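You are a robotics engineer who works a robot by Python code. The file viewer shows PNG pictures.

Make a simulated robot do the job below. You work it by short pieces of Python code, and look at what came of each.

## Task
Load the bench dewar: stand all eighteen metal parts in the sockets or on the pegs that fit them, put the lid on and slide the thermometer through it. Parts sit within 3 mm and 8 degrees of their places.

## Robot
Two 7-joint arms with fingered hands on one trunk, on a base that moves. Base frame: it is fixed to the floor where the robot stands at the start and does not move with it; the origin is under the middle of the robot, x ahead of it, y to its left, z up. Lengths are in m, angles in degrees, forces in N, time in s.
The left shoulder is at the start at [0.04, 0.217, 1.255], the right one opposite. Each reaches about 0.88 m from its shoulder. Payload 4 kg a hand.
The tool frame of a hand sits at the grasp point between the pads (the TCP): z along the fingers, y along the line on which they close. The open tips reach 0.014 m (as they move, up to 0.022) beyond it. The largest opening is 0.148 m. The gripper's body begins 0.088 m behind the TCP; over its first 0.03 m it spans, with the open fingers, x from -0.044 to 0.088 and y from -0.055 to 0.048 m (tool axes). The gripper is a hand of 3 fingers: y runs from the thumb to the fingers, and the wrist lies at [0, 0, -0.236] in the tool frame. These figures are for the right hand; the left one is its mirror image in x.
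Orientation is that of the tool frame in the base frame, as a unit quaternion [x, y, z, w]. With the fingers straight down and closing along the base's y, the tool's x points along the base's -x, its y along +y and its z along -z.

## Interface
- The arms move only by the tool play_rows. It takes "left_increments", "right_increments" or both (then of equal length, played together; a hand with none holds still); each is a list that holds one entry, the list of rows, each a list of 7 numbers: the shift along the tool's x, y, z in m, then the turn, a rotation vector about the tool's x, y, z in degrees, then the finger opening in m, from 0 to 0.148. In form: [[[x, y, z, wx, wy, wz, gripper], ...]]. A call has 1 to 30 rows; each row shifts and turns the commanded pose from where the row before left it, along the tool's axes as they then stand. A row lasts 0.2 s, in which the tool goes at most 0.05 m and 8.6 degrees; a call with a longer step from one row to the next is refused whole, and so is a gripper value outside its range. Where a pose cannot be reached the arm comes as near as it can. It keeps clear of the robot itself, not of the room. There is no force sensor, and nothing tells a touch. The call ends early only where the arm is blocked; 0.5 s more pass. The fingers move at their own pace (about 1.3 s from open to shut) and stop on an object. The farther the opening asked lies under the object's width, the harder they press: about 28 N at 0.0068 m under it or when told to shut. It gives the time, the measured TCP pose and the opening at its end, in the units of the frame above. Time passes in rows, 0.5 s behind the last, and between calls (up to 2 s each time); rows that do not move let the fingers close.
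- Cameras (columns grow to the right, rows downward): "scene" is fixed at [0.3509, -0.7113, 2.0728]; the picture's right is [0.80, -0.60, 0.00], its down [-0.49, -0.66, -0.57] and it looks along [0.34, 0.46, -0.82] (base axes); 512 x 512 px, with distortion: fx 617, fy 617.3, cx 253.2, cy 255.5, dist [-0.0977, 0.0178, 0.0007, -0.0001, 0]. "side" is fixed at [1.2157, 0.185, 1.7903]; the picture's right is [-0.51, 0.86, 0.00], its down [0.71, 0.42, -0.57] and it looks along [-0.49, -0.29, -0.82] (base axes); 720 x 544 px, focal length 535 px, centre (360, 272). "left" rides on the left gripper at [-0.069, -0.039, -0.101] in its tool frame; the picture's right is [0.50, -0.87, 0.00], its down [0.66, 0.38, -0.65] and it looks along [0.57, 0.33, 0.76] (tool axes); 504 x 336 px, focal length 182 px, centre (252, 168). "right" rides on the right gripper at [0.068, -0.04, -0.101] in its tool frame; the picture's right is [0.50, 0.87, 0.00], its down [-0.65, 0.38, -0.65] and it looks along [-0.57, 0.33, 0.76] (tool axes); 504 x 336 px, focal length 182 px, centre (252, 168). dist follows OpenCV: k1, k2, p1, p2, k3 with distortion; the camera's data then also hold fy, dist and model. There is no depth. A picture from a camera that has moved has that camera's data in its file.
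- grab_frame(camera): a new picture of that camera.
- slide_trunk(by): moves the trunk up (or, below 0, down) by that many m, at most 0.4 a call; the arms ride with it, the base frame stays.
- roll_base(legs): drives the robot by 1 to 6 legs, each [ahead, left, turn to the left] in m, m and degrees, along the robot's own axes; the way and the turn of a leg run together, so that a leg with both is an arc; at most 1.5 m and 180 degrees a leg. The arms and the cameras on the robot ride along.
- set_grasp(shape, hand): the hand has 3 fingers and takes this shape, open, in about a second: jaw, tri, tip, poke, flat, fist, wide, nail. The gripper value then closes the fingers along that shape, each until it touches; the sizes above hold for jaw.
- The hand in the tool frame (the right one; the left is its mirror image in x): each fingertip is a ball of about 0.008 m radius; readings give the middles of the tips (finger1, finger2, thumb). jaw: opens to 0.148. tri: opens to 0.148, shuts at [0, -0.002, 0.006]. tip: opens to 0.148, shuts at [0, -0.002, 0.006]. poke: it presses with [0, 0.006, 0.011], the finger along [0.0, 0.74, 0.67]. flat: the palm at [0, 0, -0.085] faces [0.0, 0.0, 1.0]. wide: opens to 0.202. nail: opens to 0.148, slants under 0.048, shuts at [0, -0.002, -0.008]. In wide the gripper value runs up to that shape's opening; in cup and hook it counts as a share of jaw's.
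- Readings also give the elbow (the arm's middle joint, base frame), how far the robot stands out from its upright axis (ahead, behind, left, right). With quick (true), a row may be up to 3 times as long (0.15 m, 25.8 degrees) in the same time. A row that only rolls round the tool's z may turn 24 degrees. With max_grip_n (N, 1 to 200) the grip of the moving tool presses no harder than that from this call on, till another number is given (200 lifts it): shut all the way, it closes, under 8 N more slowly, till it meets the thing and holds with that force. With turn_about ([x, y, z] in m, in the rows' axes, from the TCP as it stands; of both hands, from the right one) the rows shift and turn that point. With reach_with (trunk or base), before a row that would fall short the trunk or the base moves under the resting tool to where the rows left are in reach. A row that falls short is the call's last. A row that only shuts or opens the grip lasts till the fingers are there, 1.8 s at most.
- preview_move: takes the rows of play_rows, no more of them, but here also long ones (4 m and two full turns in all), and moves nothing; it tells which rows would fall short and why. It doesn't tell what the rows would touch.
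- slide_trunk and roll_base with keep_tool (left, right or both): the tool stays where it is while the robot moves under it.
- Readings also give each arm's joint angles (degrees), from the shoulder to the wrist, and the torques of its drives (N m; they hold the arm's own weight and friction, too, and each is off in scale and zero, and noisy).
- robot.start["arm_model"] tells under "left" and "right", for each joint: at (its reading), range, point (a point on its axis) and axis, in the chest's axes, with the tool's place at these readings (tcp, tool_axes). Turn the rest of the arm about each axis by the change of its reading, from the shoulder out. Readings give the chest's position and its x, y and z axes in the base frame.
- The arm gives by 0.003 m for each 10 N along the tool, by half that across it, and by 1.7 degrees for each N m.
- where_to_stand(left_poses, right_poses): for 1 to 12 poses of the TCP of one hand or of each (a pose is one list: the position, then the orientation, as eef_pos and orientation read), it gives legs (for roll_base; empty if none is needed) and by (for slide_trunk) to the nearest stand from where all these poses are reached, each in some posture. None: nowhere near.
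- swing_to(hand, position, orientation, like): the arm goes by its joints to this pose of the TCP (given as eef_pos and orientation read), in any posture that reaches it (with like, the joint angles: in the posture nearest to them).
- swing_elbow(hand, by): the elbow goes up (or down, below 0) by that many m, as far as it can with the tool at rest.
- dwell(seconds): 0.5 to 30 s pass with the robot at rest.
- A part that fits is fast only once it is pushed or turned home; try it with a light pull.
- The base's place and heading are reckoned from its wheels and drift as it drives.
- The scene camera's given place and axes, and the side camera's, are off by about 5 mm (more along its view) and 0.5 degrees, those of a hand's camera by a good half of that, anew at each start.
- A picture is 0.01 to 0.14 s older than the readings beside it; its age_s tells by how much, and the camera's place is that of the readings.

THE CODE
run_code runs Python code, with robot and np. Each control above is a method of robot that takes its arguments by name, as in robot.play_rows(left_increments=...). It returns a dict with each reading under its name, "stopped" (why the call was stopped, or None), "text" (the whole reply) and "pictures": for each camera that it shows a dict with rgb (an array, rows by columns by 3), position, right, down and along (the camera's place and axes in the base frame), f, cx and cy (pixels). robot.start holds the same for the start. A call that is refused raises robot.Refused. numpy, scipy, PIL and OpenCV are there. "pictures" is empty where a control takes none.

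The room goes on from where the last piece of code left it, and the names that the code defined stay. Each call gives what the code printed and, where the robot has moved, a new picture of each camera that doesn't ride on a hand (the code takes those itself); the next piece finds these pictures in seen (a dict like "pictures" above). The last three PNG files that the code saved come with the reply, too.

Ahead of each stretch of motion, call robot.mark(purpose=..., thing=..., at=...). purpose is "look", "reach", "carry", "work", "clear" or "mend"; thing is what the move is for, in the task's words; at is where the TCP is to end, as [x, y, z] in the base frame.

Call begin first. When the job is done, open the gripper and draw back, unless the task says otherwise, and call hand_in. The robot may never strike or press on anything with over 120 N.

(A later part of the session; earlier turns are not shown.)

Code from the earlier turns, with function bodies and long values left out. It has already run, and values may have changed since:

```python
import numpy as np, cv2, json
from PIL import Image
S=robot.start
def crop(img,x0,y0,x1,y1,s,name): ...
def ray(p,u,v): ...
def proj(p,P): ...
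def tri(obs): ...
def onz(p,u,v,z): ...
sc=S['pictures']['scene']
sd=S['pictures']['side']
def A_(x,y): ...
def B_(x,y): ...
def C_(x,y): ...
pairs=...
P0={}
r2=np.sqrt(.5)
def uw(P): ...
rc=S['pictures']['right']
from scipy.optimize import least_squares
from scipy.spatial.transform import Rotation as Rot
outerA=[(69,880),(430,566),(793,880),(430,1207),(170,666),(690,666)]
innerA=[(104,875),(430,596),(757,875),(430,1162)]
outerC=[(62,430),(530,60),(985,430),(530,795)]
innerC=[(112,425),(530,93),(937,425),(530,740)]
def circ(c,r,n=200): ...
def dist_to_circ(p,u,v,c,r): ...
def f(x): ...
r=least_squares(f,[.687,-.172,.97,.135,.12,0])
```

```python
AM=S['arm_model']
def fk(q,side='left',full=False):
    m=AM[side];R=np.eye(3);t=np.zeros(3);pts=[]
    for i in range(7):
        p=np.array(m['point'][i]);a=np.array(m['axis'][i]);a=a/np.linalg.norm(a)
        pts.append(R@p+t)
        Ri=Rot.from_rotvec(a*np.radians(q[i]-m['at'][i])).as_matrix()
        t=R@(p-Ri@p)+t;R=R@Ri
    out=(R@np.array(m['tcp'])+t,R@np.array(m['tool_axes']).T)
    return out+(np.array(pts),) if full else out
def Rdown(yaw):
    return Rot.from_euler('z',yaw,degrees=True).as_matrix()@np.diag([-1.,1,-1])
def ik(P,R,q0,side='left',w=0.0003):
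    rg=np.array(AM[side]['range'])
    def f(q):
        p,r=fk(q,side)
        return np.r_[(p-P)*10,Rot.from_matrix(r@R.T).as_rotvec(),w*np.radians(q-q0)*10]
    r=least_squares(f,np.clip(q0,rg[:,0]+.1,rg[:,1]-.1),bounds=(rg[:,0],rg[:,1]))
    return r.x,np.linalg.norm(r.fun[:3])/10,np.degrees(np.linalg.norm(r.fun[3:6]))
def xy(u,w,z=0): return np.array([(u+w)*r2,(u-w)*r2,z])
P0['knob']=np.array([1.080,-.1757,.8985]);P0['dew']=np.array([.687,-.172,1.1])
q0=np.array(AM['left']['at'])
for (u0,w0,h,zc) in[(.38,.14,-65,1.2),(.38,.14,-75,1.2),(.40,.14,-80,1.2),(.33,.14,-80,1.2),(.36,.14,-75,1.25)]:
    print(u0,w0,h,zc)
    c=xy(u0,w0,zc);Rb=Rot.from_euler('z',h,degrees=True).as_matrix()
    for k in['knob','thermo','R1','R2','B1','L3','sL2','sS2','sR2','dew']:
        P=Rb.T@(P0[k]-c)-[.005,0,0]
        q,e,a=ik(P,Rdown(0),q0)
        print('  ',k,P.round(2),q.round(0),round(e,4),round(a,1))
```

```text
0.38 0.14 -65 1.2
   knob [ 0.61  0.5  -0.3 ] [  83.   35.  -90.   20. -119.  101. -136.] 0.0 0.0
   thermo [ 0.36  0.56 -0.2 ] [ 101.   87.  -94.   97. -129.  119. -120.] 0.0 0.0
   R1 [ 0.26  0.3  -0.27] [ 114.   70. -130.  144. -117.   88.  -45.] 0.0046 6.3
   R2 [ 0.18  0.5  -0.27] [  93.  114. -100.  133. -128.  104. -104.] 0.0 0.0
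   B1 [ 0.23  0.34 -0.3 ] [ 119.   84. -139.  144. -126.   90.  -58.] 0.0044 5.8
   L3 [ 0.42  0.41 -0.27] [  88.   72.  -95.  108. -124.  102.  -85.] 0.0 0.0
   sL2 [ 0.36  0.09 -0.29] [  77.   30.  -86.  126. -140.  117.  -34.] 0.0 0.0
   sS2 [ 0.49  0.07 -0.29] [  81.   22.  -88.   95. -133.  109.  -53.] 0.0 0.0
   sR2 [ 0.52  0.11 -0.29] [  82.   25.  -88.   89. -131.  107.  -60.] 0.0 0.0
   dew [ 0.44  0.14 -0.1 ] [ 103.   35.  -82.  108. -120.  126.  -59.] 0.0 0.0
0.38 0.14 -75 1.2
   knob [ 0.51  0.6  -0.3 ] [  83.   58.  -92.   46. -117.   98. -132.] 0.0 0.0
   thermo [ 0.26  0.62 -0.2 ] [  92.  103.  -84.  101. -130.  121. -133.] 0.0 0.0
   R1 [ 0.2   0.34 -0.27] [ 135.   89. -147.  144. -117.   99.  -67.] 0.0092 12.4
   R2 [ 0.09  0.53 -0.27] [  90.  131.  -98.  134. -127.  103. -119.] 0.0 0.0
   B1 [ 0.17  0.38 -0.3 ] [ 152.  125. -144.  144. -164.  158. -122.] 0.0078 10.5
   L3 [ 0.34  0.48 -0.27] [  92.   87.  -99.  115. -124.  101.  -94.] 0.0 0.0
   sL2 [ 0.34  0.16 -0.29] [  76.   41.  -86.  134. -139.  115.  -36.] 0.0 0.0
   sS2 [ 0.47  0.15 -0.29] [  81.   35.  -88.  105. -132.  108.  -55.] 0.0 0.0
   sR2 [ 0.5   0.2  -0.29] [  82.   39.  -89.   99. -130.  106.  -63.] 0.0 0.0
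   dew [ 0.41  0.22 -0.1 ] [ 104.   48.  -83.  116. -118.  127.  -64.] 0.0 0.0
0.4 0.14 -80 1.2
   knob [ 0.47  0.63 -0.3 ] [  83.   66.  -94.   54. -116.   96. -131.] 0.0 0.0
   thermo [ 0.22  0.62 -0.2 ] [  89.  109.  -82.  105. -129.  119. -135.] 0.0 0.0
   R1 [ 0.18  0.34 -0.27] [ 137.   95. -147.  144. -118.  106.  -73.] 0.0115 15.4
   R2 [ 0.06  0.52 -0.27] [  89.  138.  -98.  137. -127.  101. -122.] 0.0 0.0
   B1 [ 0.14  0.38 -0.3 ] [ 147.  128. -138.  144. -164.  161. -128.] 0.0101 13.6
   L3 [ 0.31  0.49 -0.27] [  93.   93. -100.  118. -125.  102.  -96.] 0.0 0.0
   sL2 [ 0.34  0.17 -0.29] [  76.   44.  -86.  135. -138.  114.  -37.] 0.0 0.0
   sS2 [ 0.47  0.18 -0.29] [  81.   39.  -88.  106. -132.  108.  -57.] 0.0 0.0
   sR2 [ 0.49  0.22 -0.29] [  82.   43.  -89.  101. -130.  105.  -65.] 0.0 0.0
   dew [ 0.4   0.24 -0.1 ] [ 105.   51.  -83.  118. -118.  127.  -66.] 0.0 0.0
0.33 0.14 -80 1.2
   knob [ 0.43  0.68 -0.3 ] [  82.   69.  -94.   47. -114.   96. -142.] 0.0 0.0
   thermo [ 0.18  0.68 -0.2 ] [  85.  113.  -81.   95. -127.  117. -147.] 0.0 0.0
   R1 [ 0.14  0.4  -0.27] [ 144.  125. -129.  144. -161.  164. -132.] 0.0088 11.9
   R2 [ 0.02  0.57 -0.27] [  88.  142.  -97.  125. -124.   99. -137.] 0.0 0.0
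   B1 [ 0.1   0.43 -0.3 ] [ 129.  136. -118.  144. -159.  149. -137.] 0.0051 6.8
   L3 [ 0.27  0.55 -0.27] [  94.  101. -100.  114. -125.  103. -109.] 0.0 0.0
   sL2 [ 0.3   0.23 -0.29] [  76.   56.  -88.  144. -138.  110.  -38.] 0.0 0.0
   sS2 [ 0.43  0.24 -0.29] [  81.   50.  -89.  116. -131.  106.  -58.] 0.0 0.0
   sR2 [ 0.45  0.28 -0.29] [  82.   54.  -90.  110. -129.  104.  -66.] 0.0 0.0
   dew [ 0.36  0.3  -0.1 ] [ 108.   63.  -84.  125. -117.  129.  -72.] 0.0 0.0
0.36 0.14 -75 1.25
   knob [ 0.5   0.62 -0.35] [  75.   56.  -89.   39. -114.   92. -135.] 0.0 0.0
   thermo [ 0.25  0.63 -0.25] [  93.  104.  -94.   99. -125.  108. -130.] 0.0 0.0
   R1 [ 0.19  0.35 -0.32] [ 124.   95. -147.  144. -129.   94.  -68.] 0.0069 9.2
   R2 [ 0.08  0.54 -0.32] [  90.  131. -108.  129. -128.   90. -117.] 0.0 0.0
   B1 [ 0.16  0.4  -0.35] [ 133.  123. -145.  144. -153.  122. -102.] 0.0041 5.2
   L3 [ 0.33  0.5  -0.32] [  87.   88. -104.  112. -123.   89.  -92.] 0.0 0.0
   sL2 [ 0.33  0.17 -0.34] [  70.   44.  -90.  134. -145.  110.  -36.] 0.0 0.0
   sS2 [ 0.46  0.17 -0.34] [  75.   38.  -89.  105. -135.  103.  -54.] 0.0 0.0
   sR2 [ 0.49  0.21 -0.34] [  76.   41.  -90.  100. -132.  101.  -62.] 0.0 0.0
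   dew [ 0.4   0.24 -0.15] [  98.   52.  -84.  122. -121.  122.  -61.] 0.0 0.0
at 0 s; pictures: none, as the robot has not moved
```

```python
import pickle
th=np.radians(-52);V=np.array([[np.sin(th)/th,-(1-np.cos(th))/th],[(1-np.cos(th))/th,np.sin(th)/th]])
leg=np.linalg.solve(V,xy(.34,.115)[:2]);print(leg)
robot.mark(purpose="reach",thing="metal parts on the tray",at=[0.74,-0.09,1.193])
last=robot.roll_base(legs=[[float(leg[0]),float(leg[1]),-52]])
print(last['text'])
g=robot.grab_frame(camera='left');print(g.keys());print(g['text'])
```

```text
[0.22714356 0.29402354]
clock: 3.6
left_eef_pos: [0.7445, -0.0751, 1.1921]
left_orientation: [0.43, 0.903, 0.001, -0.001]
left_grip_width: 0.1479
left_shape: jaw
left_fingertips: [[-0.0707, 0.0413, 0.0062], [0.0712, 0.0406, 0.0055], [0.0003, -0.0817, 0.0053]]
left_joint angles: [108.8, 37.7, -83.5, 104.5, -117.5, 129.6, -66.8]
left_joint torques: [15.7, -0.47, 5.02, -1.46, -0.08, -0.18, -0.41]
left_elbow: [0.8555, 0.1725, 1.3563]
right_eef_pos: [0.4339, -0.1978, 1.1852]
right_orientation: [0.431, 0.902, 0.001, -0.001]
right_grip_width: 0.1482
right_shape: jaw
right_fingertips: [[0.0701, 0.0409, 0.0058], [-0.0715, 0.0411, 0.0061], [0.0007, -0.0821, 0.0056]]
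right_joint angles: [104.0, 36.6, -71.4, 125.1, -113.1, 132.2, 135.1]
right_joint torques: [13.19, -0.91, 5.19, -2.45, -0.04, 0.02, -0.1]
right_elbow: [0.2168, -0.3537, 1.3411]
trunk travel left (down, up): [-0.425, 0.081]
robot x, y, heading: [0.3242, 0.1717, -51.1]
stands out: [0.548, 0.276, 0.483, 0.483]
chest position: [0.3284, 0.1647, 1.2541]
chest axes: [[0.6291, -0.7773, -0.0041], [0.7773, 0.6291, 0.0001], [0.0024, -0.0032, 1.0]]
dict_keys(['stopped', 'text', 'taken', 'pictures'])
taken
at 4 s; pictures: scene, side
```

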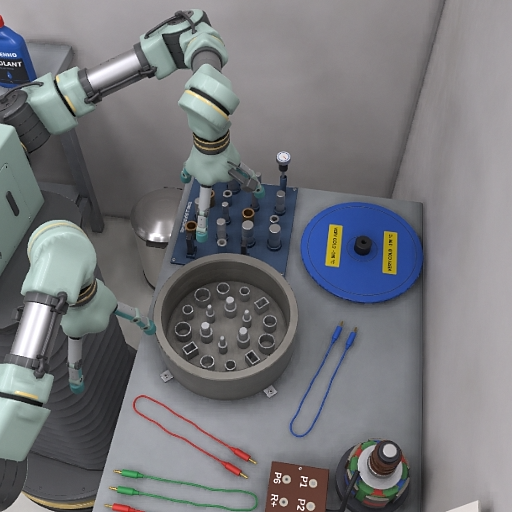

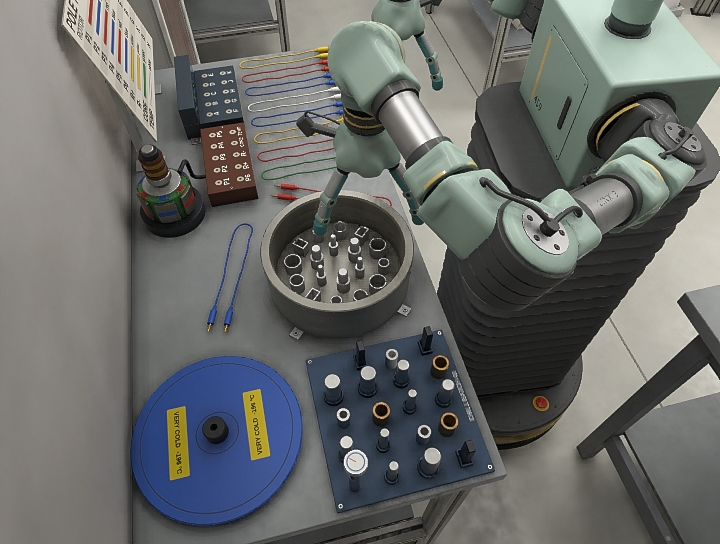

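```python
print({k:(v if k!='rgb' else v.shape) for k,v in g['pictures']['left'].items()})
VIEWS=[]
def pose(r,h='left'): return np.array(r[h+'_eef_pos']),Rot.from_quat(r[h+'_orientation']).as_matrix()
def snap(tag,n=1,cam='left'):
    ps=[robot.grab_frame(camera=cam)['pictures'][cam] for i in range(n)]
    p=dict(ps[-1]);p['rgbf']=np.mean([q['rgb'].astype(np.float32) for q in ps],0)
    p['tag']=tag;p['P'],p['R']=pose(last);p['tips']=np.array(last['left_fingertips']);p['grip']=last['left_grip_width'];p['q']=last['left_joint angles']
    p['sd']=float(np.std(ps[0]['rgb'].astype(float)-ps[-1]['rgb']))
    if cam=='left':VIEWS.append(p)
    return p
def show(p,name,s=2.5,box=None):
    im=np.clip(p.get('rgbf',p['rgb']),0,255).astype(np.uint8)
    if box is None: box=(0,0,im.shape[1],im.shape[0])
    crop(im,*box,s,name)
v=snap('start',4);print(v['sd'],v['position'],v['age_s']);show(v,'a.png')
vr=snap('r',4,'right');show(vr,'b.png')
print(v['R'].T@(v['position']-v['P']),v['R'].T@v['right'],v['R'].T@v['down'],v['R'].T@v['along'])
```

```text
{'position': array([ 0.7584, -0.1545,  1.2938]), 'right': array([-0.9875, -0.1577,  0.0014]), 'down': array([-0.1181,  0.7457,  0.6556]), 'along': array([-0.1044,  0.6473, -0.7551]), 'f': 181.5, 'cx': 252.0, 'cy': 168.0, 'age_s': 0.028, 'rgb': (336, 504, 3)}
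5.1663463690619915 [ 0.7584 -0.1545  1.2938] 0.028
[-0.07013143 -0.03915954 -0.10192435] [ 0.50000952 -0.86603533 -0.00088641] [ 0.65510142  0.37895857 -0.65349827] [0.56631486 0.32623753 0.75692088]
at 4 s; pictures: a.png, b.png
```

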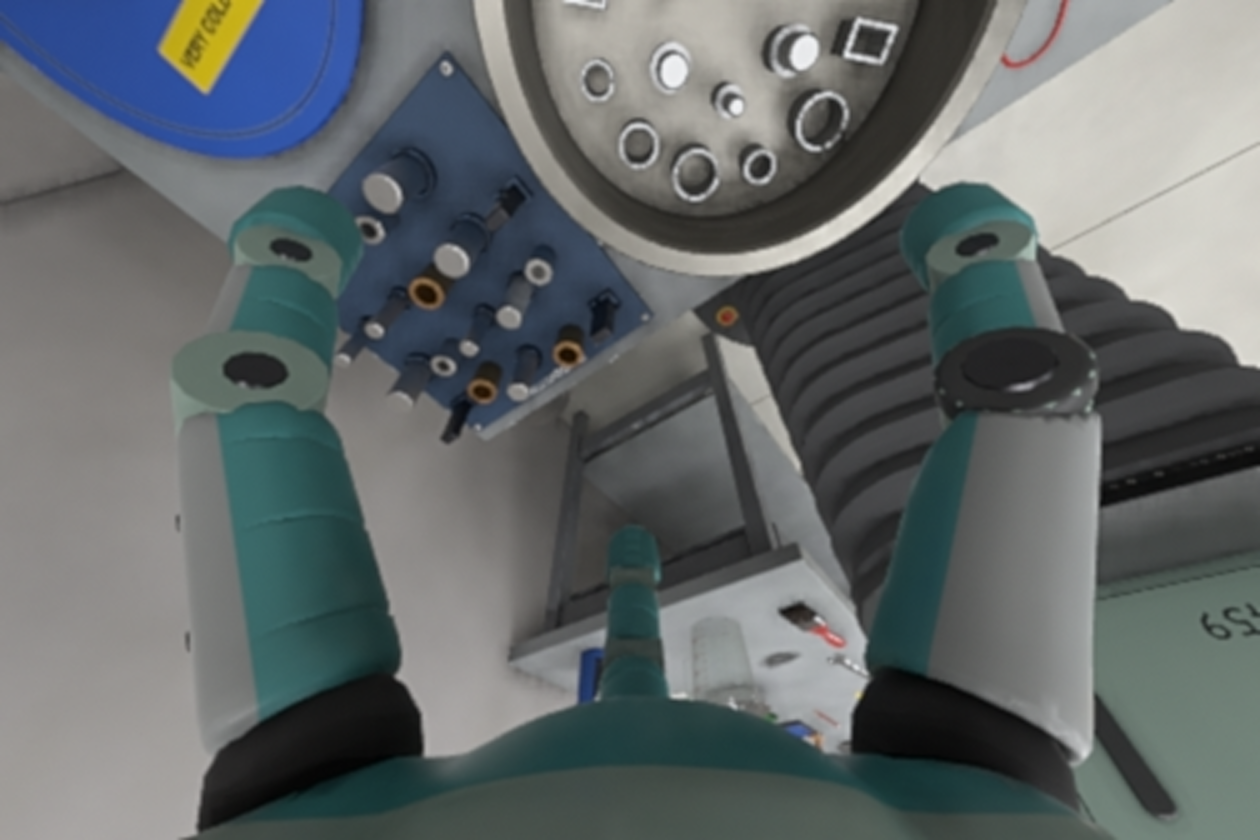

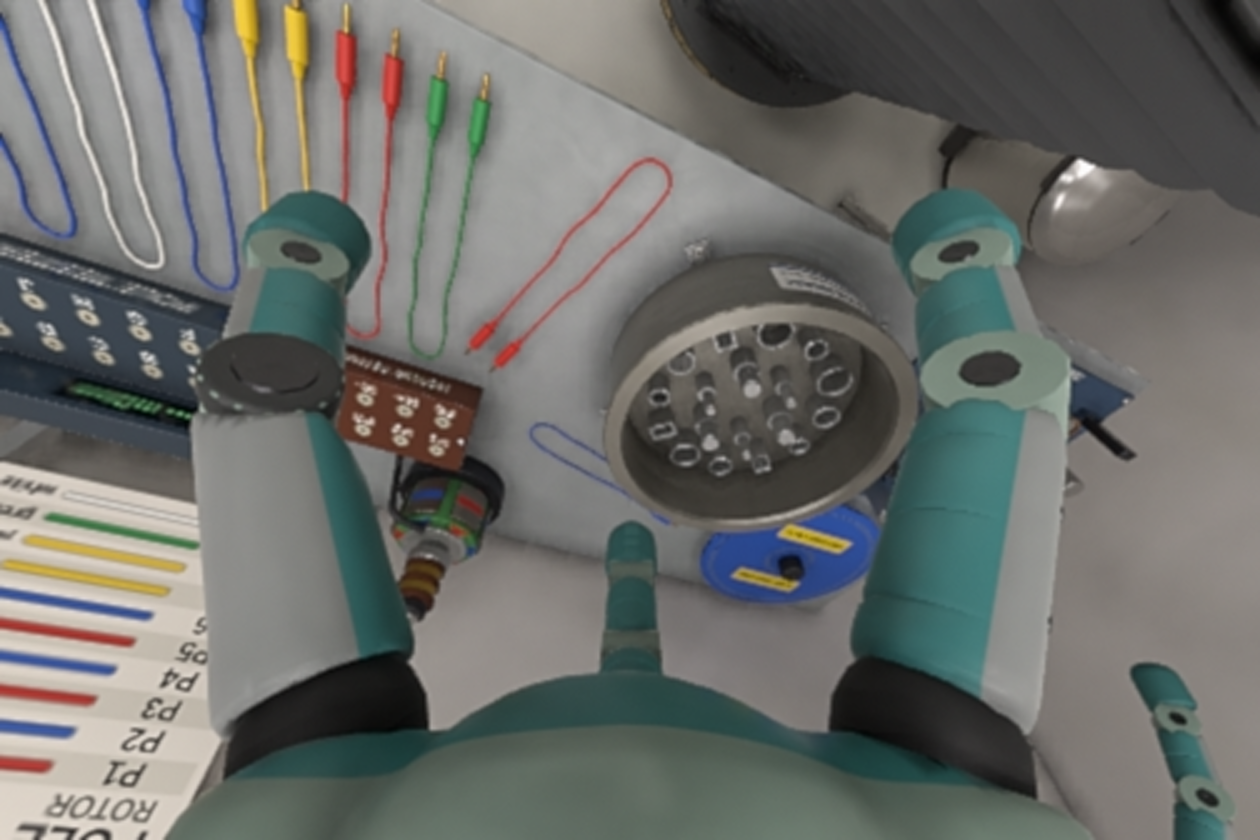

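```python
def overlay(p,name,pts=None,curves=None,s=2.5,box=None):
    im=np.clip(p.get('rgbf',p['rgb']),0,255).astype(np.uint8)
    if box is None: box=(0,0,im.shape[1],im.shape[0])
    x0,y0,x1,y1=[int(b) for b in box];x0=max(x0,0);y0=max(y0,0)
    im=cv2.resize(im[y0:y1,x0:x1],None,fx=s,fy=s,interpolation=cv2.INTER_CUBIC).copy()
    T=lambda q:((q-[x0,y0]+.5)*s-.5)
    for k,P in (pts or {}).items():
        if (P-p['position'])@p['along']<.02: continue
        q=T(proj(p,P)[0]);cv2.circle(im,(int(round(q[0])),int(round(q[1]))),2,(255,0,0),-1);cv2.putText(im,k,(int(q[0])+4,int(q[1])-4),0,.45,(0,255,0),1)
    for C in (curves or []):
        for q in T(proj(p,C)):
            if 0<=q[0]<im.shape[1]-1 and 0<=q[1]<im.shape[0]-1: im[int(round(q[1])),int(round(q[0]))]=(255,0,0)
    if name: Image.fromarray(im).save(name)
    return im
overlay(v,'a.png',P0,s=5,box=(110,0,380,190))
overlay(vr,'b.png',P0,s=6,box=(230,90,400,250))
```

```text
at 4 s; pictures: a.png, b.png
```

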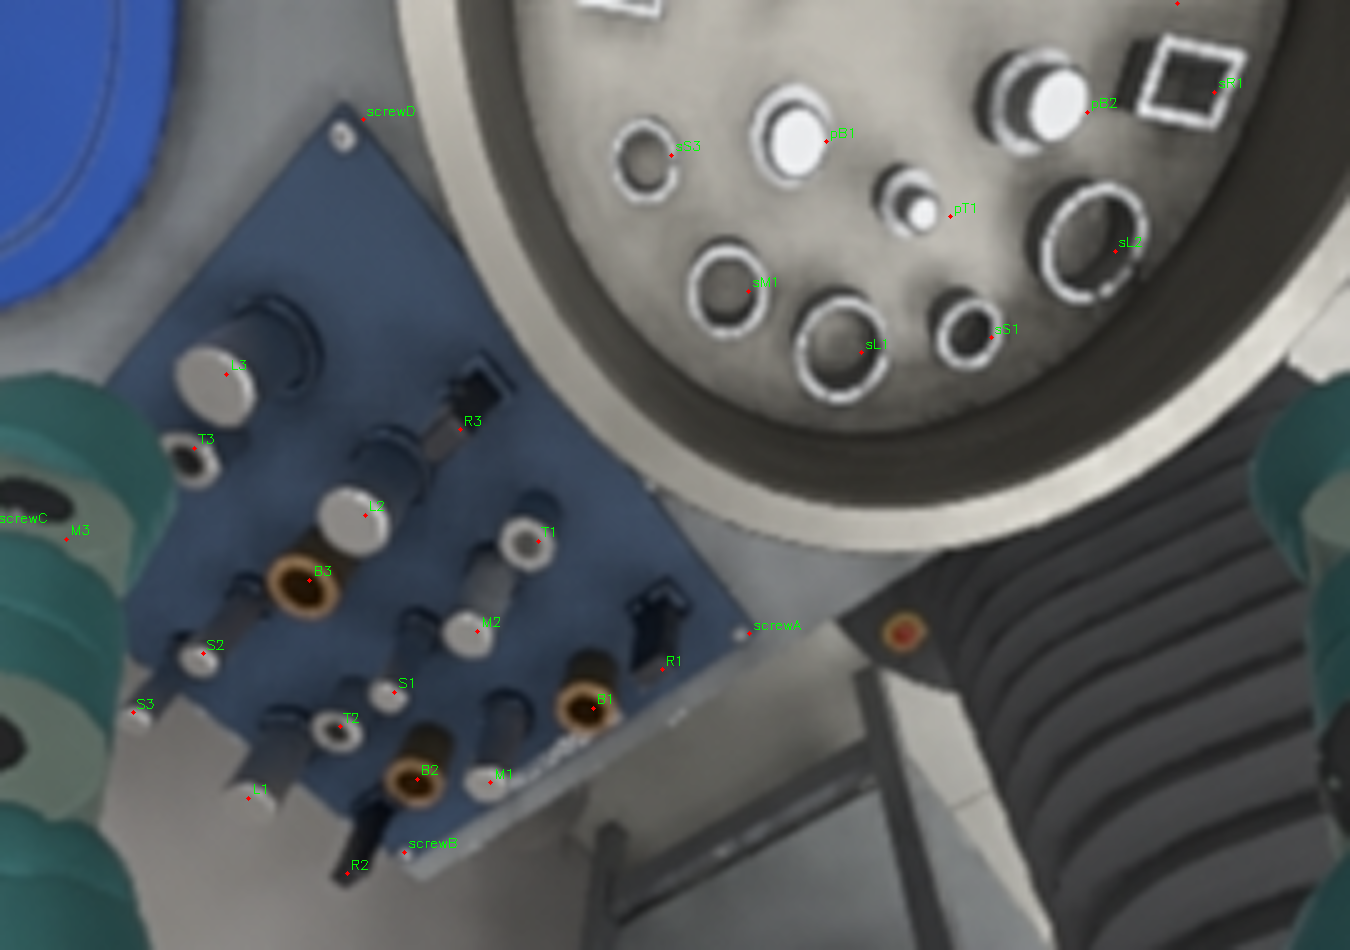

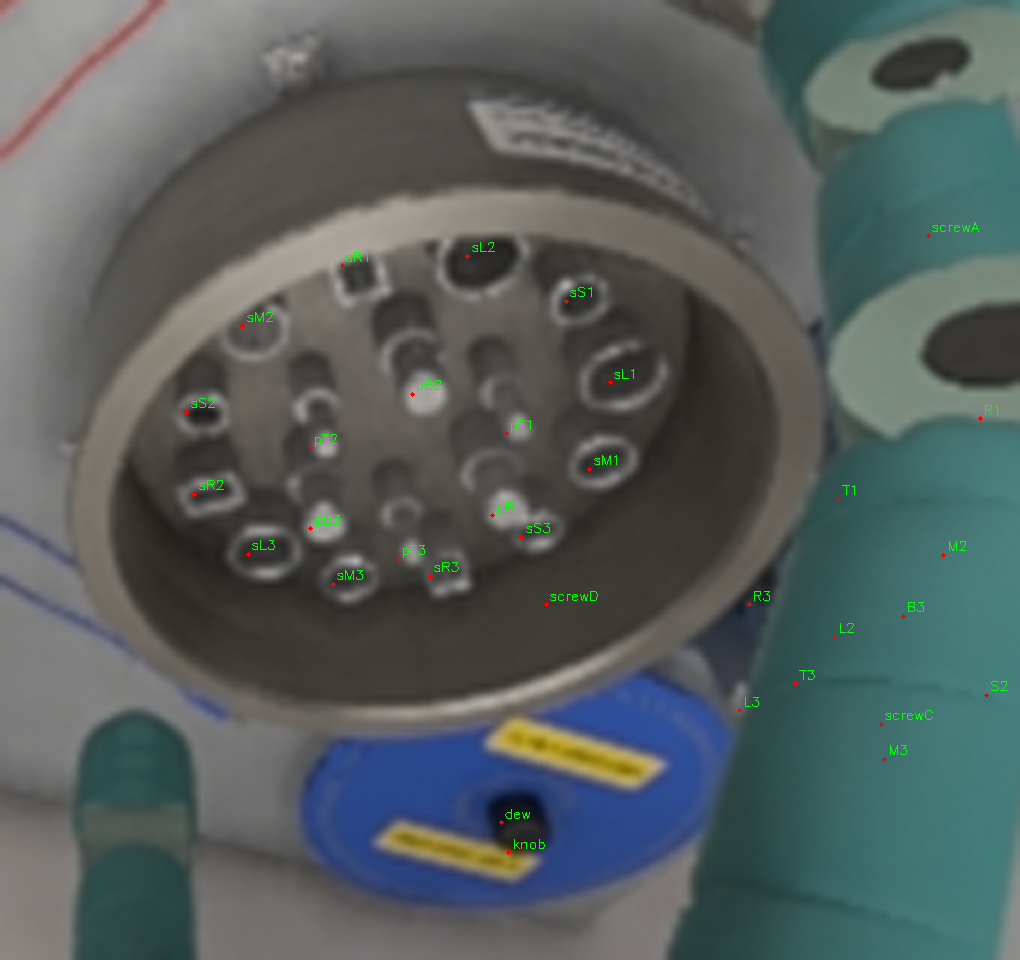

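```python
CMD={'P':np.array(last['left_eef_pos']),'yaw':-51.0,'R':Rdown(-51.0),'g':0.148}
LOG=[]
def yaw_of(R): return np.degrees(np.arctan2(-R[0,1],R[1,1]))
def tilt_of(R): return np.degrees(R[:2,2])
def rows_for(poses):
    P,R=CMD['P'].copy(),CMD['R'].copy();rows=[]
    for Pn,Rn,g in poses:
        d=R.T@(Pn-P);w=np.degrees(Rot.from_matrix(R.T@Rn).as_rotvec())
        rows.append([float(x) for x in(*d,*w,g)]);P,R=Pn,Rn
    return rows
def play(poses,quiet=False,**kw):
    global last
    rows=rows_for(poses)
    last=robot.play_rows(left_increments=[rows],**kw)
    CMD['P'],CMD['R'],CMD['g']=poses[-1][0].copy(),poses[-1][1].copy(),poses[-1][2];CMD['yaw']=yaw_of(CMD['R'])
    P,R=pose(last)
    LOG.append((CMD['P'].copy(),CMD['R'].copy(),P,R,last['left_joint angles']))
    if not quiet: print('n',len(rows),'stopped',last['stopped'],'P',P,'err mm',((P-CMD['P'])*1e3).round(1),'rot',np.degrees(Rot.from_matrix(R@CMD['R'].T).as_rotvec()).round(2),'grip',last['left_grip_width'],'q',last['left_joint angles'])
    if last['stopped']: print(last['text']);raise RuntimeError('stopped')
    return last
def ease(n):
    t=np.arange(1,n+1)/n
    return t if n<3 else 0.25*t+0.75*(t*t*(3-2*t))
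def line(P,yaw=None,g=None,v=0.04,n=None,R=None):
    P=np.array(P,float);g=CMD['g'] if g is None else g
    if R is None: R=CMD['R'] if yaw is None else Rdown(yaw)
    w=Rot.from_matrix(R@CMD['R'].T).as_rotvec()
    if n is None: n=int(max(1,np.ceil(1.4*np.linalg.norm(P-CMD['P'])/v),np.ceil(1.4*np.degrees(np.linalg.norm(w))/8.4)))
    return [(CMD['P']+(P-CMD['P'])*s,Rot.from_rotvec(w*s).as_matrix()@CMD['R'],g) for s in ease(n)]
OFF=np.array([.008,.004,0])
tgt=P0['L3']+OFF
robot.mark(purpose="reach",thing="large steel rod",at=[float(x) for x in tgt+[0,0,-.008]])
play(line([0.845,-0.053,1.07],yaw=10,g=0.10))
v=snap('mid',4);print(v['position'],v['P']+v['R']@np.array([-.069,-.0398,-.1015]))
overlay(v,'a.png',{k:p+OFF for k,p in P0.items()})
print(last['text'])
```

```text
n 11 stopped None P [ 0.8462 -0.0525  1.0713] err mm [1.2 0.5 1.3] rot [-0.13  0.22 -0.13] grip 0.0981 q [90.8, 48.1, -80.9, 101.3, -130.4, 123.1, -18.5]
[ 0.9209 -0.0797  1.1728] [ 0.9213877  -0.07964647  1.17257768]
clock: 6.9
left_eef_pos: [0.8462, -0.0525, 1.0713]
left_orientation: [-0.086, 0.996, -0.001, -0.002]
left_grip_width: 0.0981
left_shape: jaw
left_fingertips: [[-0.0502, 0.0288, 0.0063], [0.0502, 0.0293, 0.0063], [-0.0001, -0.0582, 0.0063]]
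left_joint angles: [90.8, 48.1, -80.9, 101.3, -130.4, 123.1, -18.5]
left_joint torques: [16.1, 1.58, 6.16, 0.73, 0.0, -0.06, -0.32]
left_elbow: [0.8804, 0.2236, 1.2635]
right_eef_pos: [0.4366, -0.1982, 1.1841]
right_orientation: [0.431, 0.902, 0.001, -0.001]
right_grip_width: 0.1482
right_shape: jaw
right_fingertips: [[0.0701, 0.0409, 0.0058], [-0.0715, 0.0411, 0.0061], [0.0007, -0.0821, 0.0056]]
right_joint angles: [104.0, 36.6, -71.4, 125.1, -113.2, 132.2, 135.1]
right_joint torques: [12.98, -1.09, 5.45, -2.05, 0.03, 0.09, -0.05]
right_elbow: [0.2168, -0.3537, 1.3411]
left joints allow a turn about the tool's z of: [160.0, -210.0]
trunk travel left (down, up): [-0.425, 0.081]
robot x, y, heading: [0.3242, 0.1717, -51.1]
stands out: [0.594, 0.276, 0.541, 0.482]
chest position: [0.3286, 0.1638, 1.2549]
chest axes: [[0.6291, -0.7773, -0.0044], [0.7773, 0.6291, -0.0005], [0.0031, -0.0031, 1.0]]
at 7 s; pictures: scene, side, a.png
```

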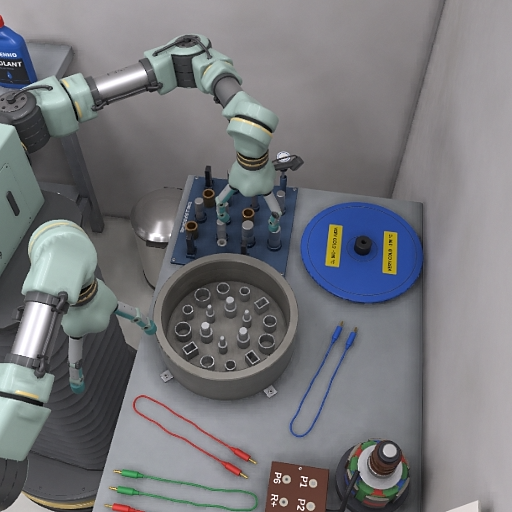

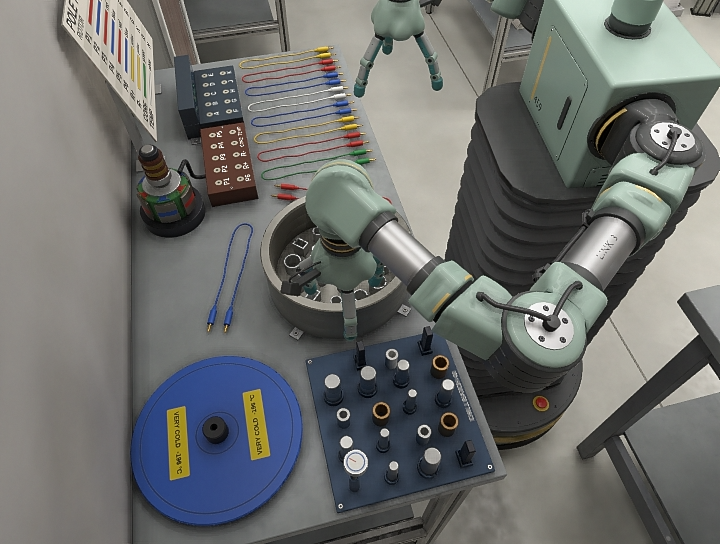

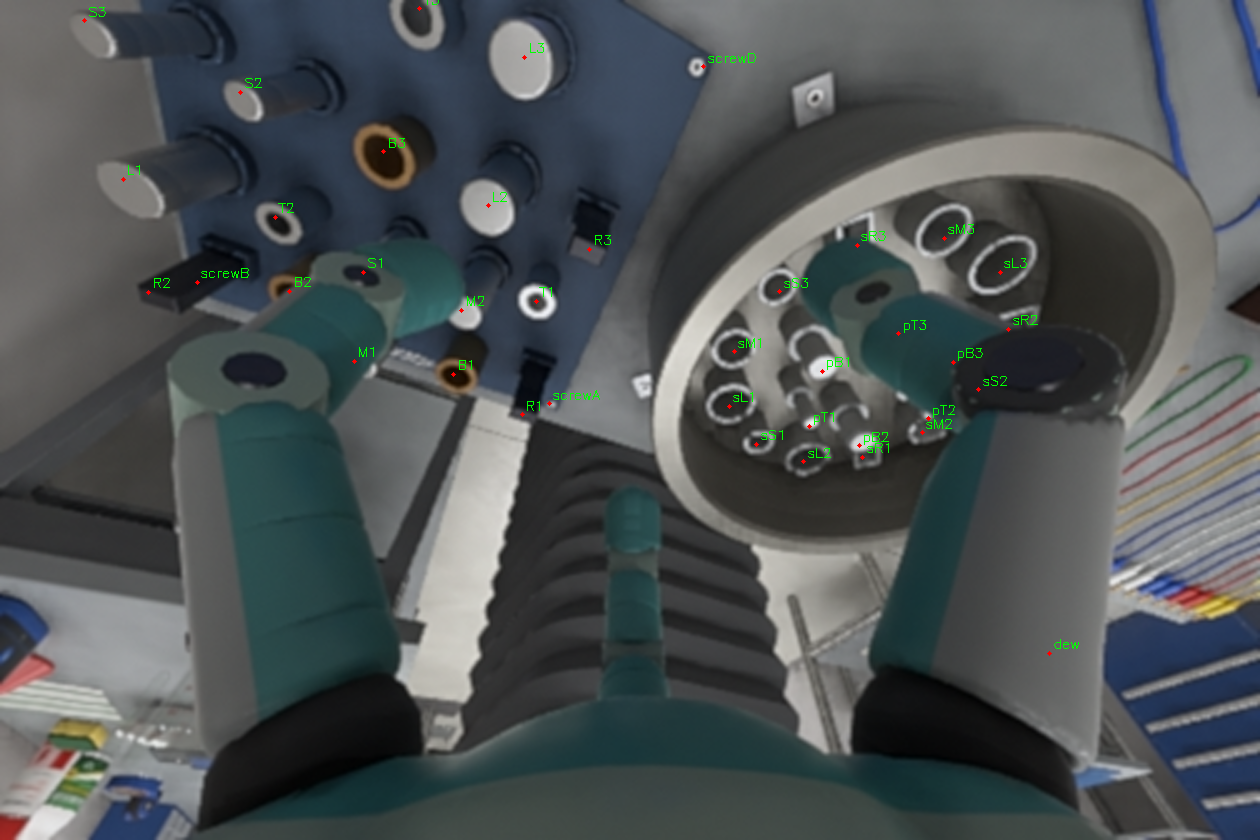

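```python
play(line([tgt[0],tgt[1],0.985],yaw=58,g=0.04))
v=snap('aboveL3',4);print(v['position'],v['P']+v['R']@np.array([-.069,-.0398,-.1015]),v['tips'])
overlay(v,'a.png',{k:p+OFF for k,p in P0.items()})
def fixed(n=4):
    out={}
    for c in('scene','side'):
        ps=[robot.grab_frame(camera=c)['pictures'][c] for i in range(n)]
        p=dict(ps[-1]);p['rgbf']=np.mean([q['rgb'].astype(np.float32) for q in ps],0);out[c]=p
    return out
def showfixed(P,name,half=0.13,size=700,F=None,curves=None):
    F=F or fixed();ims=[]
    for c in('scene','side'):
        p=F[c];q=proj(p,P)[0];d=(np.array(P)-p['position'])@p['along'];h=int(half/d*p['f'])
        x0=int(np.clip(q[0]-h,0,p['rgb'].shape[1]-2*h));y0=int(np.clip(q[1]-h,0,p['rgb'].shape[0]-2*h))
        im=overlay(p,None,curves=curves,s=size/(2*h),box=(x0,y0,x0+2*h,y0+2*h));ims.append(cv2.resize(im,(size,size)))
    Image.fromarray(np.hstack(ims)).save(name);return F
F1=showfixed(CMD['P']+[0,0,.02],'b.png')
```

```text
n 8 stopped None P [ 0.928  -0.0357  0.9871] err mm [ 0.9 -0.2  2.1] rot [-0.02  0.51 -0.1 ] grip 0.0397 q [76.8, 50.2, -73.6, 87.7, -138.0, 117.7, 15.2]
[9.985e-01 1.000e-03 1.088e+00] [0.99928766 0.00163659 1.08795305] [[-0.0243  0.0138  0.0059]
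 [ 0.0241  0.0133  0.0057]
 [ 0.0011 -0.0276  0.0063]]
at 9 s; pictures: scene, side, a.png, b.png
```

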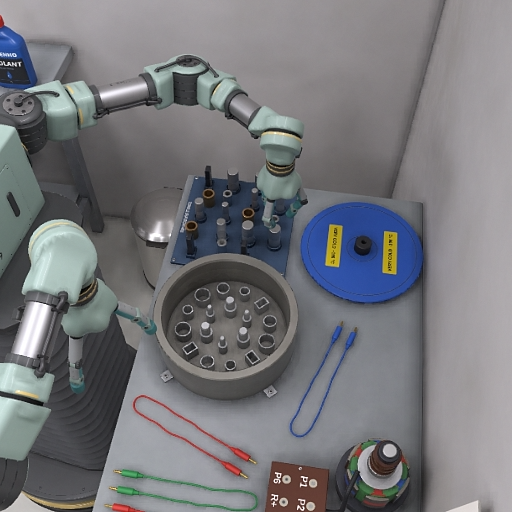

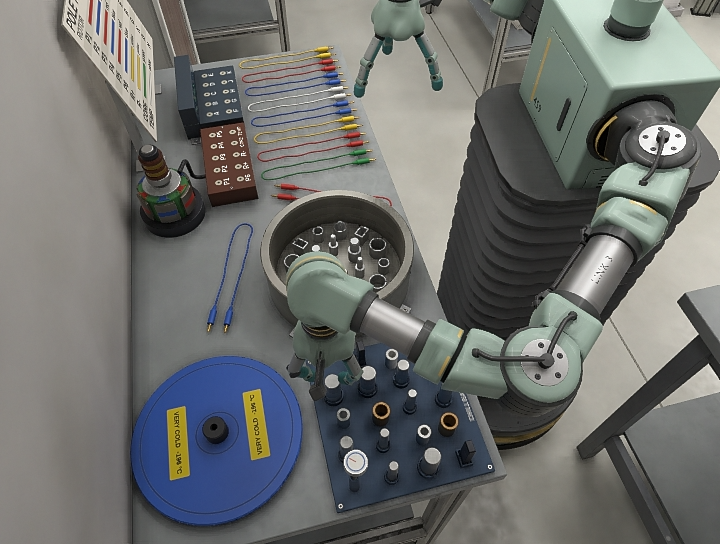

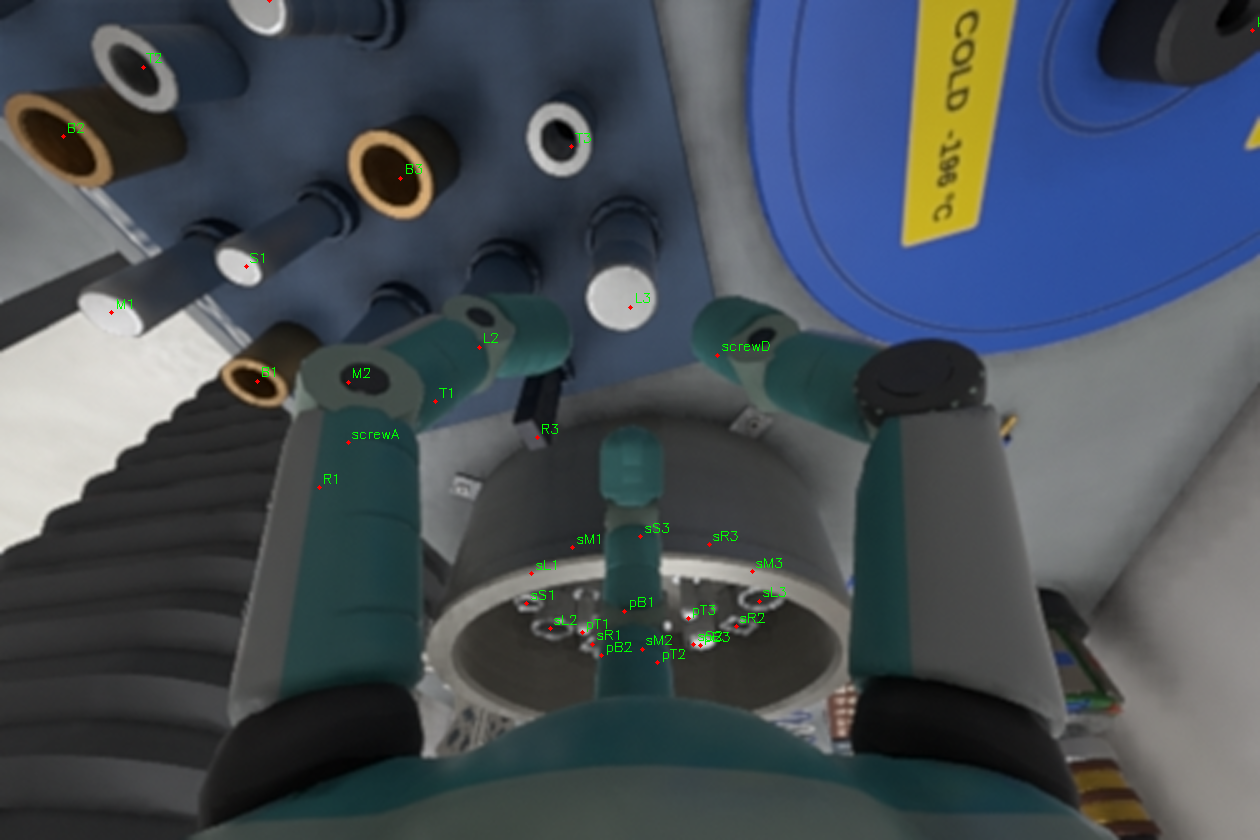

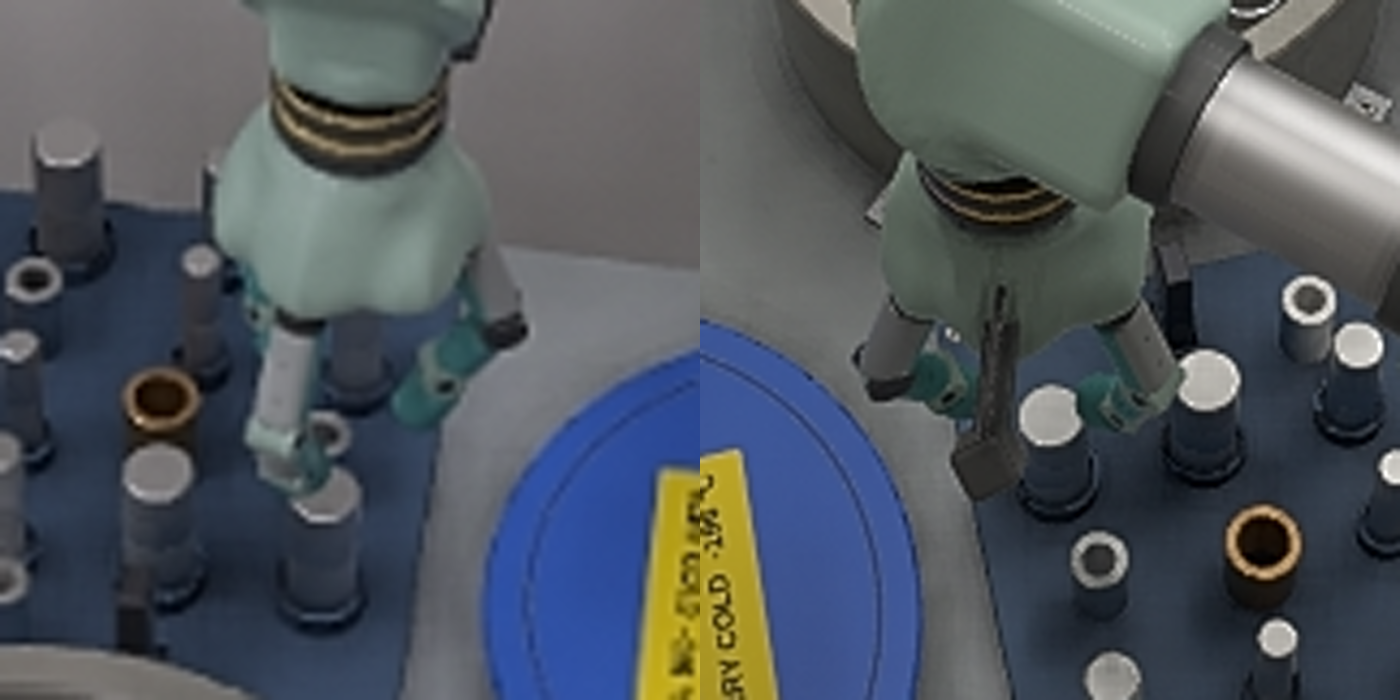

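```python
v2=snap('aboveL3b',6);print(v2['position'],v2['age_s']);show(v2,'a.png',s=5,box=(110,60,400,200))
caz=np.radians(210)
e1=np.array([np.cos(caz),np.sin(caz),0]);ez=np.array([0,0,1.])
cr=np.array([.5,-np.sqrt(.75),0]);pit=np.arccos(0.7569)
ca=-e1*np.sin(pit)+ez*np.cos(pit);cd=np.cross(ca,cr)
CAM0={'position':e1*0.0792+ez*-0.1012,'right':cr,'down':cd,'along':ca,'f':181.5,'cx':252,'cy':168}
print(CAM0)
def fpt(u,v,az,off):
    a=np.radians(az);er=np.array([np.cos(a),np.sin(a),0]);n=np.array([-np.sin(a),np.cos(a),0]);n=n*np.sign(n@e1)
    o,d=ray(CAM0,u,v);t=(off-o@n)/(d@n);P=o+d*t
    return round(P@er,4),round(P[2],4)
for nm,(u,w),az,off in[('PIP',(365,381),150,.009),('DIP',(480,317),150,.008),('tip',(535,338),150,0),('PIP',(915,370),270,.009),('DIP',(763,337),270,.008),('tip',(728,333),270,0),
   ('oPIP',(255,370),150,.009),('oDIP',(290,250),150,.008),('otip',(297,235),150,0)]:
    print(nm,az,fpt(u/2.5,w/2.5,az,off))
```

```text
[9.985e-01 1.000e-03 1.088e+00] 0.025
{'position': array([-0.06858921, -0.0396    , -0.1012    ]), 'right': array([ 0.5      , -0.8660254,  0.       ]), 'down': array([ 0.65549463,  0.37845   , -0.65353071]), 'along': array([0.5659742 , 0.32676536, 0.7569    ]), 'f': 181.5, 'cx': 252, 'cy': 168}
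PIP 150 (np.float64(0.0553), np.float64(-0.0408))
DIP 150 (np.float64(0.0443), np.float64(-0.007))
tip 150 (np.float64(0.03), np.float64(0.0075))
PIP 270 (np.float64(0.0587), np.float64(-0.0401))
DIP 270 (np.float64(0.0392), np.float64(-0.0116))
tip 270 (np.float64(0.0312), np.float64(0.0092))
oPIP 150 (np.float64(0.0679), np.float64(-0.0467))
oDIP 150 (np.float64(0.08), np.float64(-0.0139))
otip 150 (np.float64(0.0873), np.float64(0.0042))
at 9 s; pictures: a.png
```

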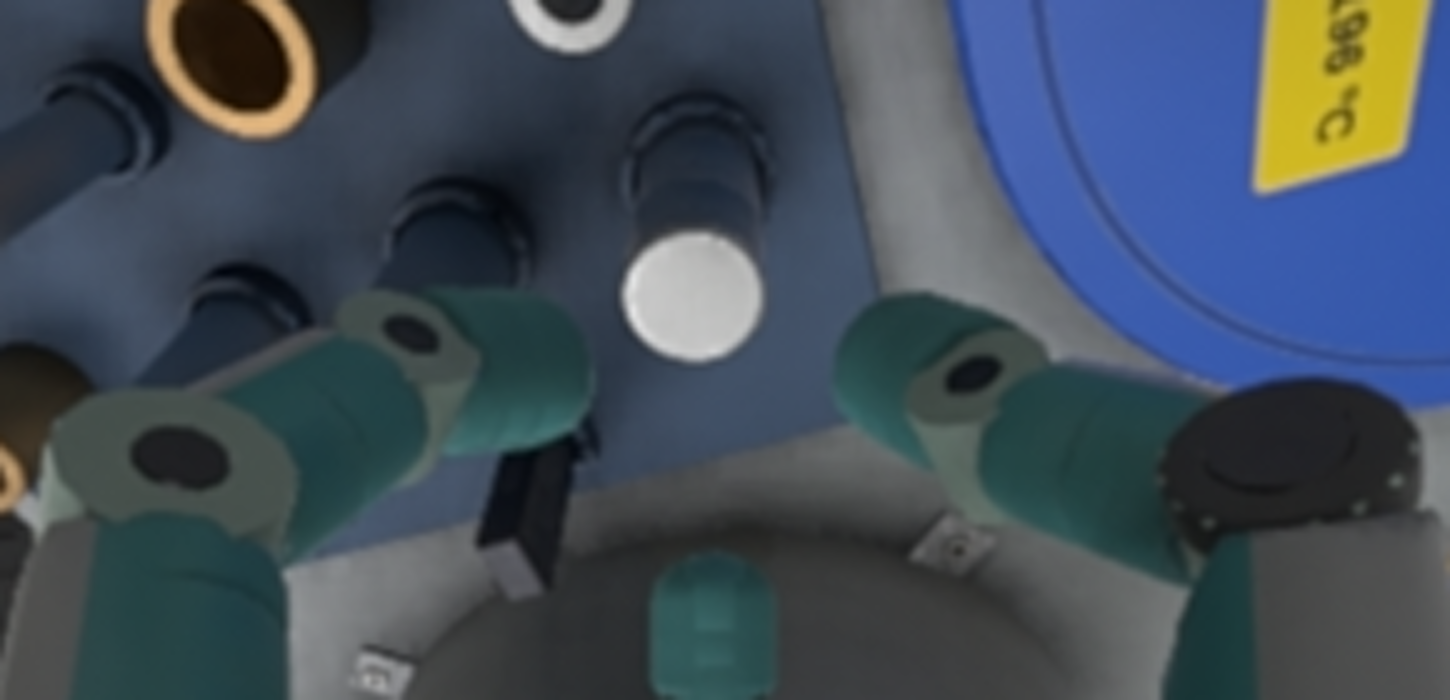

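```python
lib=r'''
import numpy as np, cv2
from scipy.ndimage import map_coordinates
from scipy.optimize import least_squares
from scipy.spatial.transform import Rotation as Rot
def cam_from(P,R,he):
    Rc=R@Rot.from_rotvec(he[3:]).as_matrix()
    return {'position':P+R@(CAM0['position']+he[:3]),'right':Rc@CAM0['right'],'down':Rc@CAM0['down'],'along':Rc@CAM0['along'],'f':181.5,'cx':PP[0],'cy':PP[1]}
def perturb(p,d):
    R=Rot.from_rotvec(d[3:]).as_matrix();q={k:p[k] for k in('f','cx','cy','fy','dist') if k in p}
    q['position']=p['position']+d[:3]
    for k in('right','down','along'):q[k]=R@p[k]
    return q
'''
PP=[251.5,167.5]
exec(lib)
clicks=[{k:(110+(x+.5)/5-.5,(y+.5)/5-.5) for k,(x,y) in dict(L3=(215,387),T3=(190,461),L2=(354,521),B3=(304,586),T1=(527,544),M2=(468,635),S1=(388,697),S2=(199,661),T2=(337,732),B2=(415,782),M1=(486,784),B1=(587,707),screwD=(343,136),screwA=(741,635),sS3=(645,160),sM1=(728,290),sL1=(841,349),sS1=(969,332),sL2=(1093,243),sR1=(1191,82),pB1=(797,143),pT1=(922,213),pB2=(1058,104)).items()},
{k:((x+.5)/2.5-.5,(y+.5)/2.5-.5) for k,(x,y) in dict(L3=(521,59),L2=(488,207),B3=(385,156),S2=(243,102),S3=(94,37),L1=(130,188),T2=(279,223),T1=(537,301),B1=(456,375),screwD=(697,67),sM3=(944,229),sL3=(1002,264),sS3=(777,286),sM1=(733,348),sL1=(730,403),sS1=(758,442),pB1=(822,367),sL2=(806,459)).items()},
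{k:((x+.5)/2.5-.5,(y+.5)/2.5-.5) for k,(x,y) in dict(L3=(621,297),T3=(559,139),B3=(390,173),T2=(135,67),B2=(58,139),S1=(239,265),M1=(111,312),B1=(254,379)).items()}]
del VIEWS[2]
names=list(pairs)
def zc(k):
    if k.startswith('screw'):return 0
    if k=='thermo':return 5
    return {'L':1,'M':1,'S':1,'R':1,'B':2,'T':2,'s':3,'p':4}[k[0]]
def unpack(x):
    pts={k:np.r_[x[2*i:2*i+2],x[2*len(names)+zc(k)]] for i,k in enumerate(names)}
    d=x[2*len(names)+6:].reshape(-1,6);return pts,d
def f(x):
    pts,d=unpack(x);o=[]
    cs,cd_=perturb(sc,d[0]),perturb(sd,d[1])
    for k,(a,b) in pairs.items():
        o+=list((proj(cs,pts[k])[0]-a[1:])/.3)+list((proj(cd_,pts[k])[0]-b[1:])/.3)
    for i in range(3):
        V=VIEWS[i];c=cam_from(V['P']+d[3+i,:3],Rot.from_rotvec(d[3+i,3:]).as_matrix()@V['R'],d[2])
        for k,q in clicks[i].items():o+=list((proj(c,pts[k])[0]-q)/.4)
        o+=list(d[3+i]/np.r_[[.0008]*3,[.002]*3])
    o+=list(d[2]/np.r_[[.003]*3,[.005]*3])+list(d[0]/np.r_[[.015]*3,[.015]*3])+list(d[1]/np.r_[[.015]*3,[.015]*3])
    return np.array(o)
x0=np.r_[np.concatenate([P0[k][:2]+OFF[:2] for k in names]),[.861,.931,.901,.911,.94,1.004],np.zeros(36)]
r=least_squares(f,x0,x_scale=.001,loss='soft_l1');P1,D=unpack(r.x)
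print(np.std(r.fun),r.x[2*len(names):2*len(names)+6].round(4));print((D[:,:3]*1e3).round(1),np.degrees(D[:,3:]).round(2))
for k in names:print(k,P1[k].round(4),uw(P1[k]).round(4))
```

```text
0.47800933483977553 [0.8584 0.9276 0.8974 0.9103 0.9388 0.9999]
[[21.8  3.4 -1.7]
 [ 5.4 17.5 -0.6]
 [ 1.1  2.3 -0.1]
 [ 0.  -0.   0.1]
 [ 0.   0.1  0.1]
 [-0.1 -0.1 -0.3]] [[-0.3   0.04  0.9 ]
 [ 0.01  0.35  0.95]
 [ 0.08 -0.02  0.29]
 [-0.02 -0.01 -0.12]
 [-0.02 -0.02 -0.02]
 [-0.02  0.02  0.1 ]]
screwA [0.7063 0.075  0.8584] [0.5525 0.4464 0.8584]
screwB [0.8923 0.2629 0.8584] [0.8168 0.4451 0.8584]
screwC [1.0764 0.0803 0.8584] [0.8179 0.7044 0.8584]
screwD [ 0.8908 -0.1077  0.8584] [0.5537 0.706  0.8584]
L1 [0.9486 0.1733 0.9276] [0.7933 0.5482 0.9276]
L2 [0.8795 0.0134 0.9276] [0.6314 0.6124 0.9276]
L3 [ 0.9252 -0.0314  0.9276] [0.632  0.6765 0.9276]
M1 [0.827  0.1414 0.9276] [0.6848 0.4848 0.9276]
M2 [0.8346 0.0584 0.9276] [0.6314 0.5488 0.9276]
M3 [1.0009 0.0452 0.9276] [0.7398 0.6758 0.9276]
S1 [0.872  0.0964 0.9276] [0.6848 0.5484 0.9276]
S2 [0.9554 0.0905 0.9276] [0.7395 0.6116 0.9276]
S3 [0.9931 0.1286 0.9276] [0.7932 0.6113 0.9276]
B1 [0.7819 0.1095 0.8974] [0.6303 0.4754 0.8974]
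B2 [0.8715 0.1705 0.8974] [0.7369 0.4957 0.8974]
B3 [0.9159 0.0622 0.8974] [0.6916 0.6036 0.8974]
T1 [0.8134 0.0256 0.8974] [0.5932 0.5571 0.8974]
T2 [0.9095 0.1424 0.8974] [0.7438 0.5424 0.8974]
T3 [0.956  0.0101 0.8974] [0.6831 0.6688 0.8974]
R1 [0.7516 0.0637 0.9276] [0.5765 0.4865 0.9276]
R2 [0.903  0.2179 0.9276] [0.7926 0.4844 0.9276]
R3 [ 0.8421 -0.0255  0.9276] [0.5774 0.6135 0.9276]
thermo [1.0364 0.0852 0.9999] [0.7931 0.6726 0.9999]
pB1 [ 0.7276 -0.1348  0.9388] [0.4192 0.6099 0.9388]
pB2 [ 0.651  -0.1558  0.9388] [0.3501 0.5705 0.9388]
pB3 [ 0.7079 -0.2114  0.9388] [0.351  0.65   0.9388]
pT1 [ 0.6834 -0.1233  0.9388] [0.3961 0.5705 0.9388]
pT2 [ 0.6631 -0.2003  0.9388] [0.3273 0.6105 0.9388]
pT3 [ 0.7401 -0.179   0.9388] [0.3968 0.6499 0.9388]
sL1 [ 0.6951 -0.0747  0.9103] [0.4387 0.5444 0.9103]
sL2 [ 0.6148 -0.1215  0.9103] [0.3488 0.5206 0.9103]
sL3 [ 0.7425 -0.2478  0.9103] [0.3498 0.7002 0.9103]
sM1 [ 0.7412 -0.0872  0.9103] [0.4624 0.5858 0.9103]
sM2 [ 0.6161 -0.213   0.9103] [0.285  0.5863 0.9103]
sM3 [ 0.7762 -0.2139  0.9103] [0.3977 0.7001 0.9103]
sS1 [ 0.6484 -0.0877  0.9103] [0.3965 0.5205 0.9103]
sS2 [ 0.6494 -0.2484  0.9103] [0.2836 0.6348 0.9103]
sS3 [ 0.775  -0.1213  0.9103] [0.4623 0.6337 0.9103]
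sR1 [ 0.6025 -0.1683  0.9103] [0.307  0.545  0.9103]
sR2 [ 0.6968 -0.2602  0.9103] [0.3087 0.6767 0.9103]
sR3 [ 0.7879 -0.1672  0.9103] [0.4389 0.6754 0.9103]
at 9 s; pictures: none, as the robot has not moved
```

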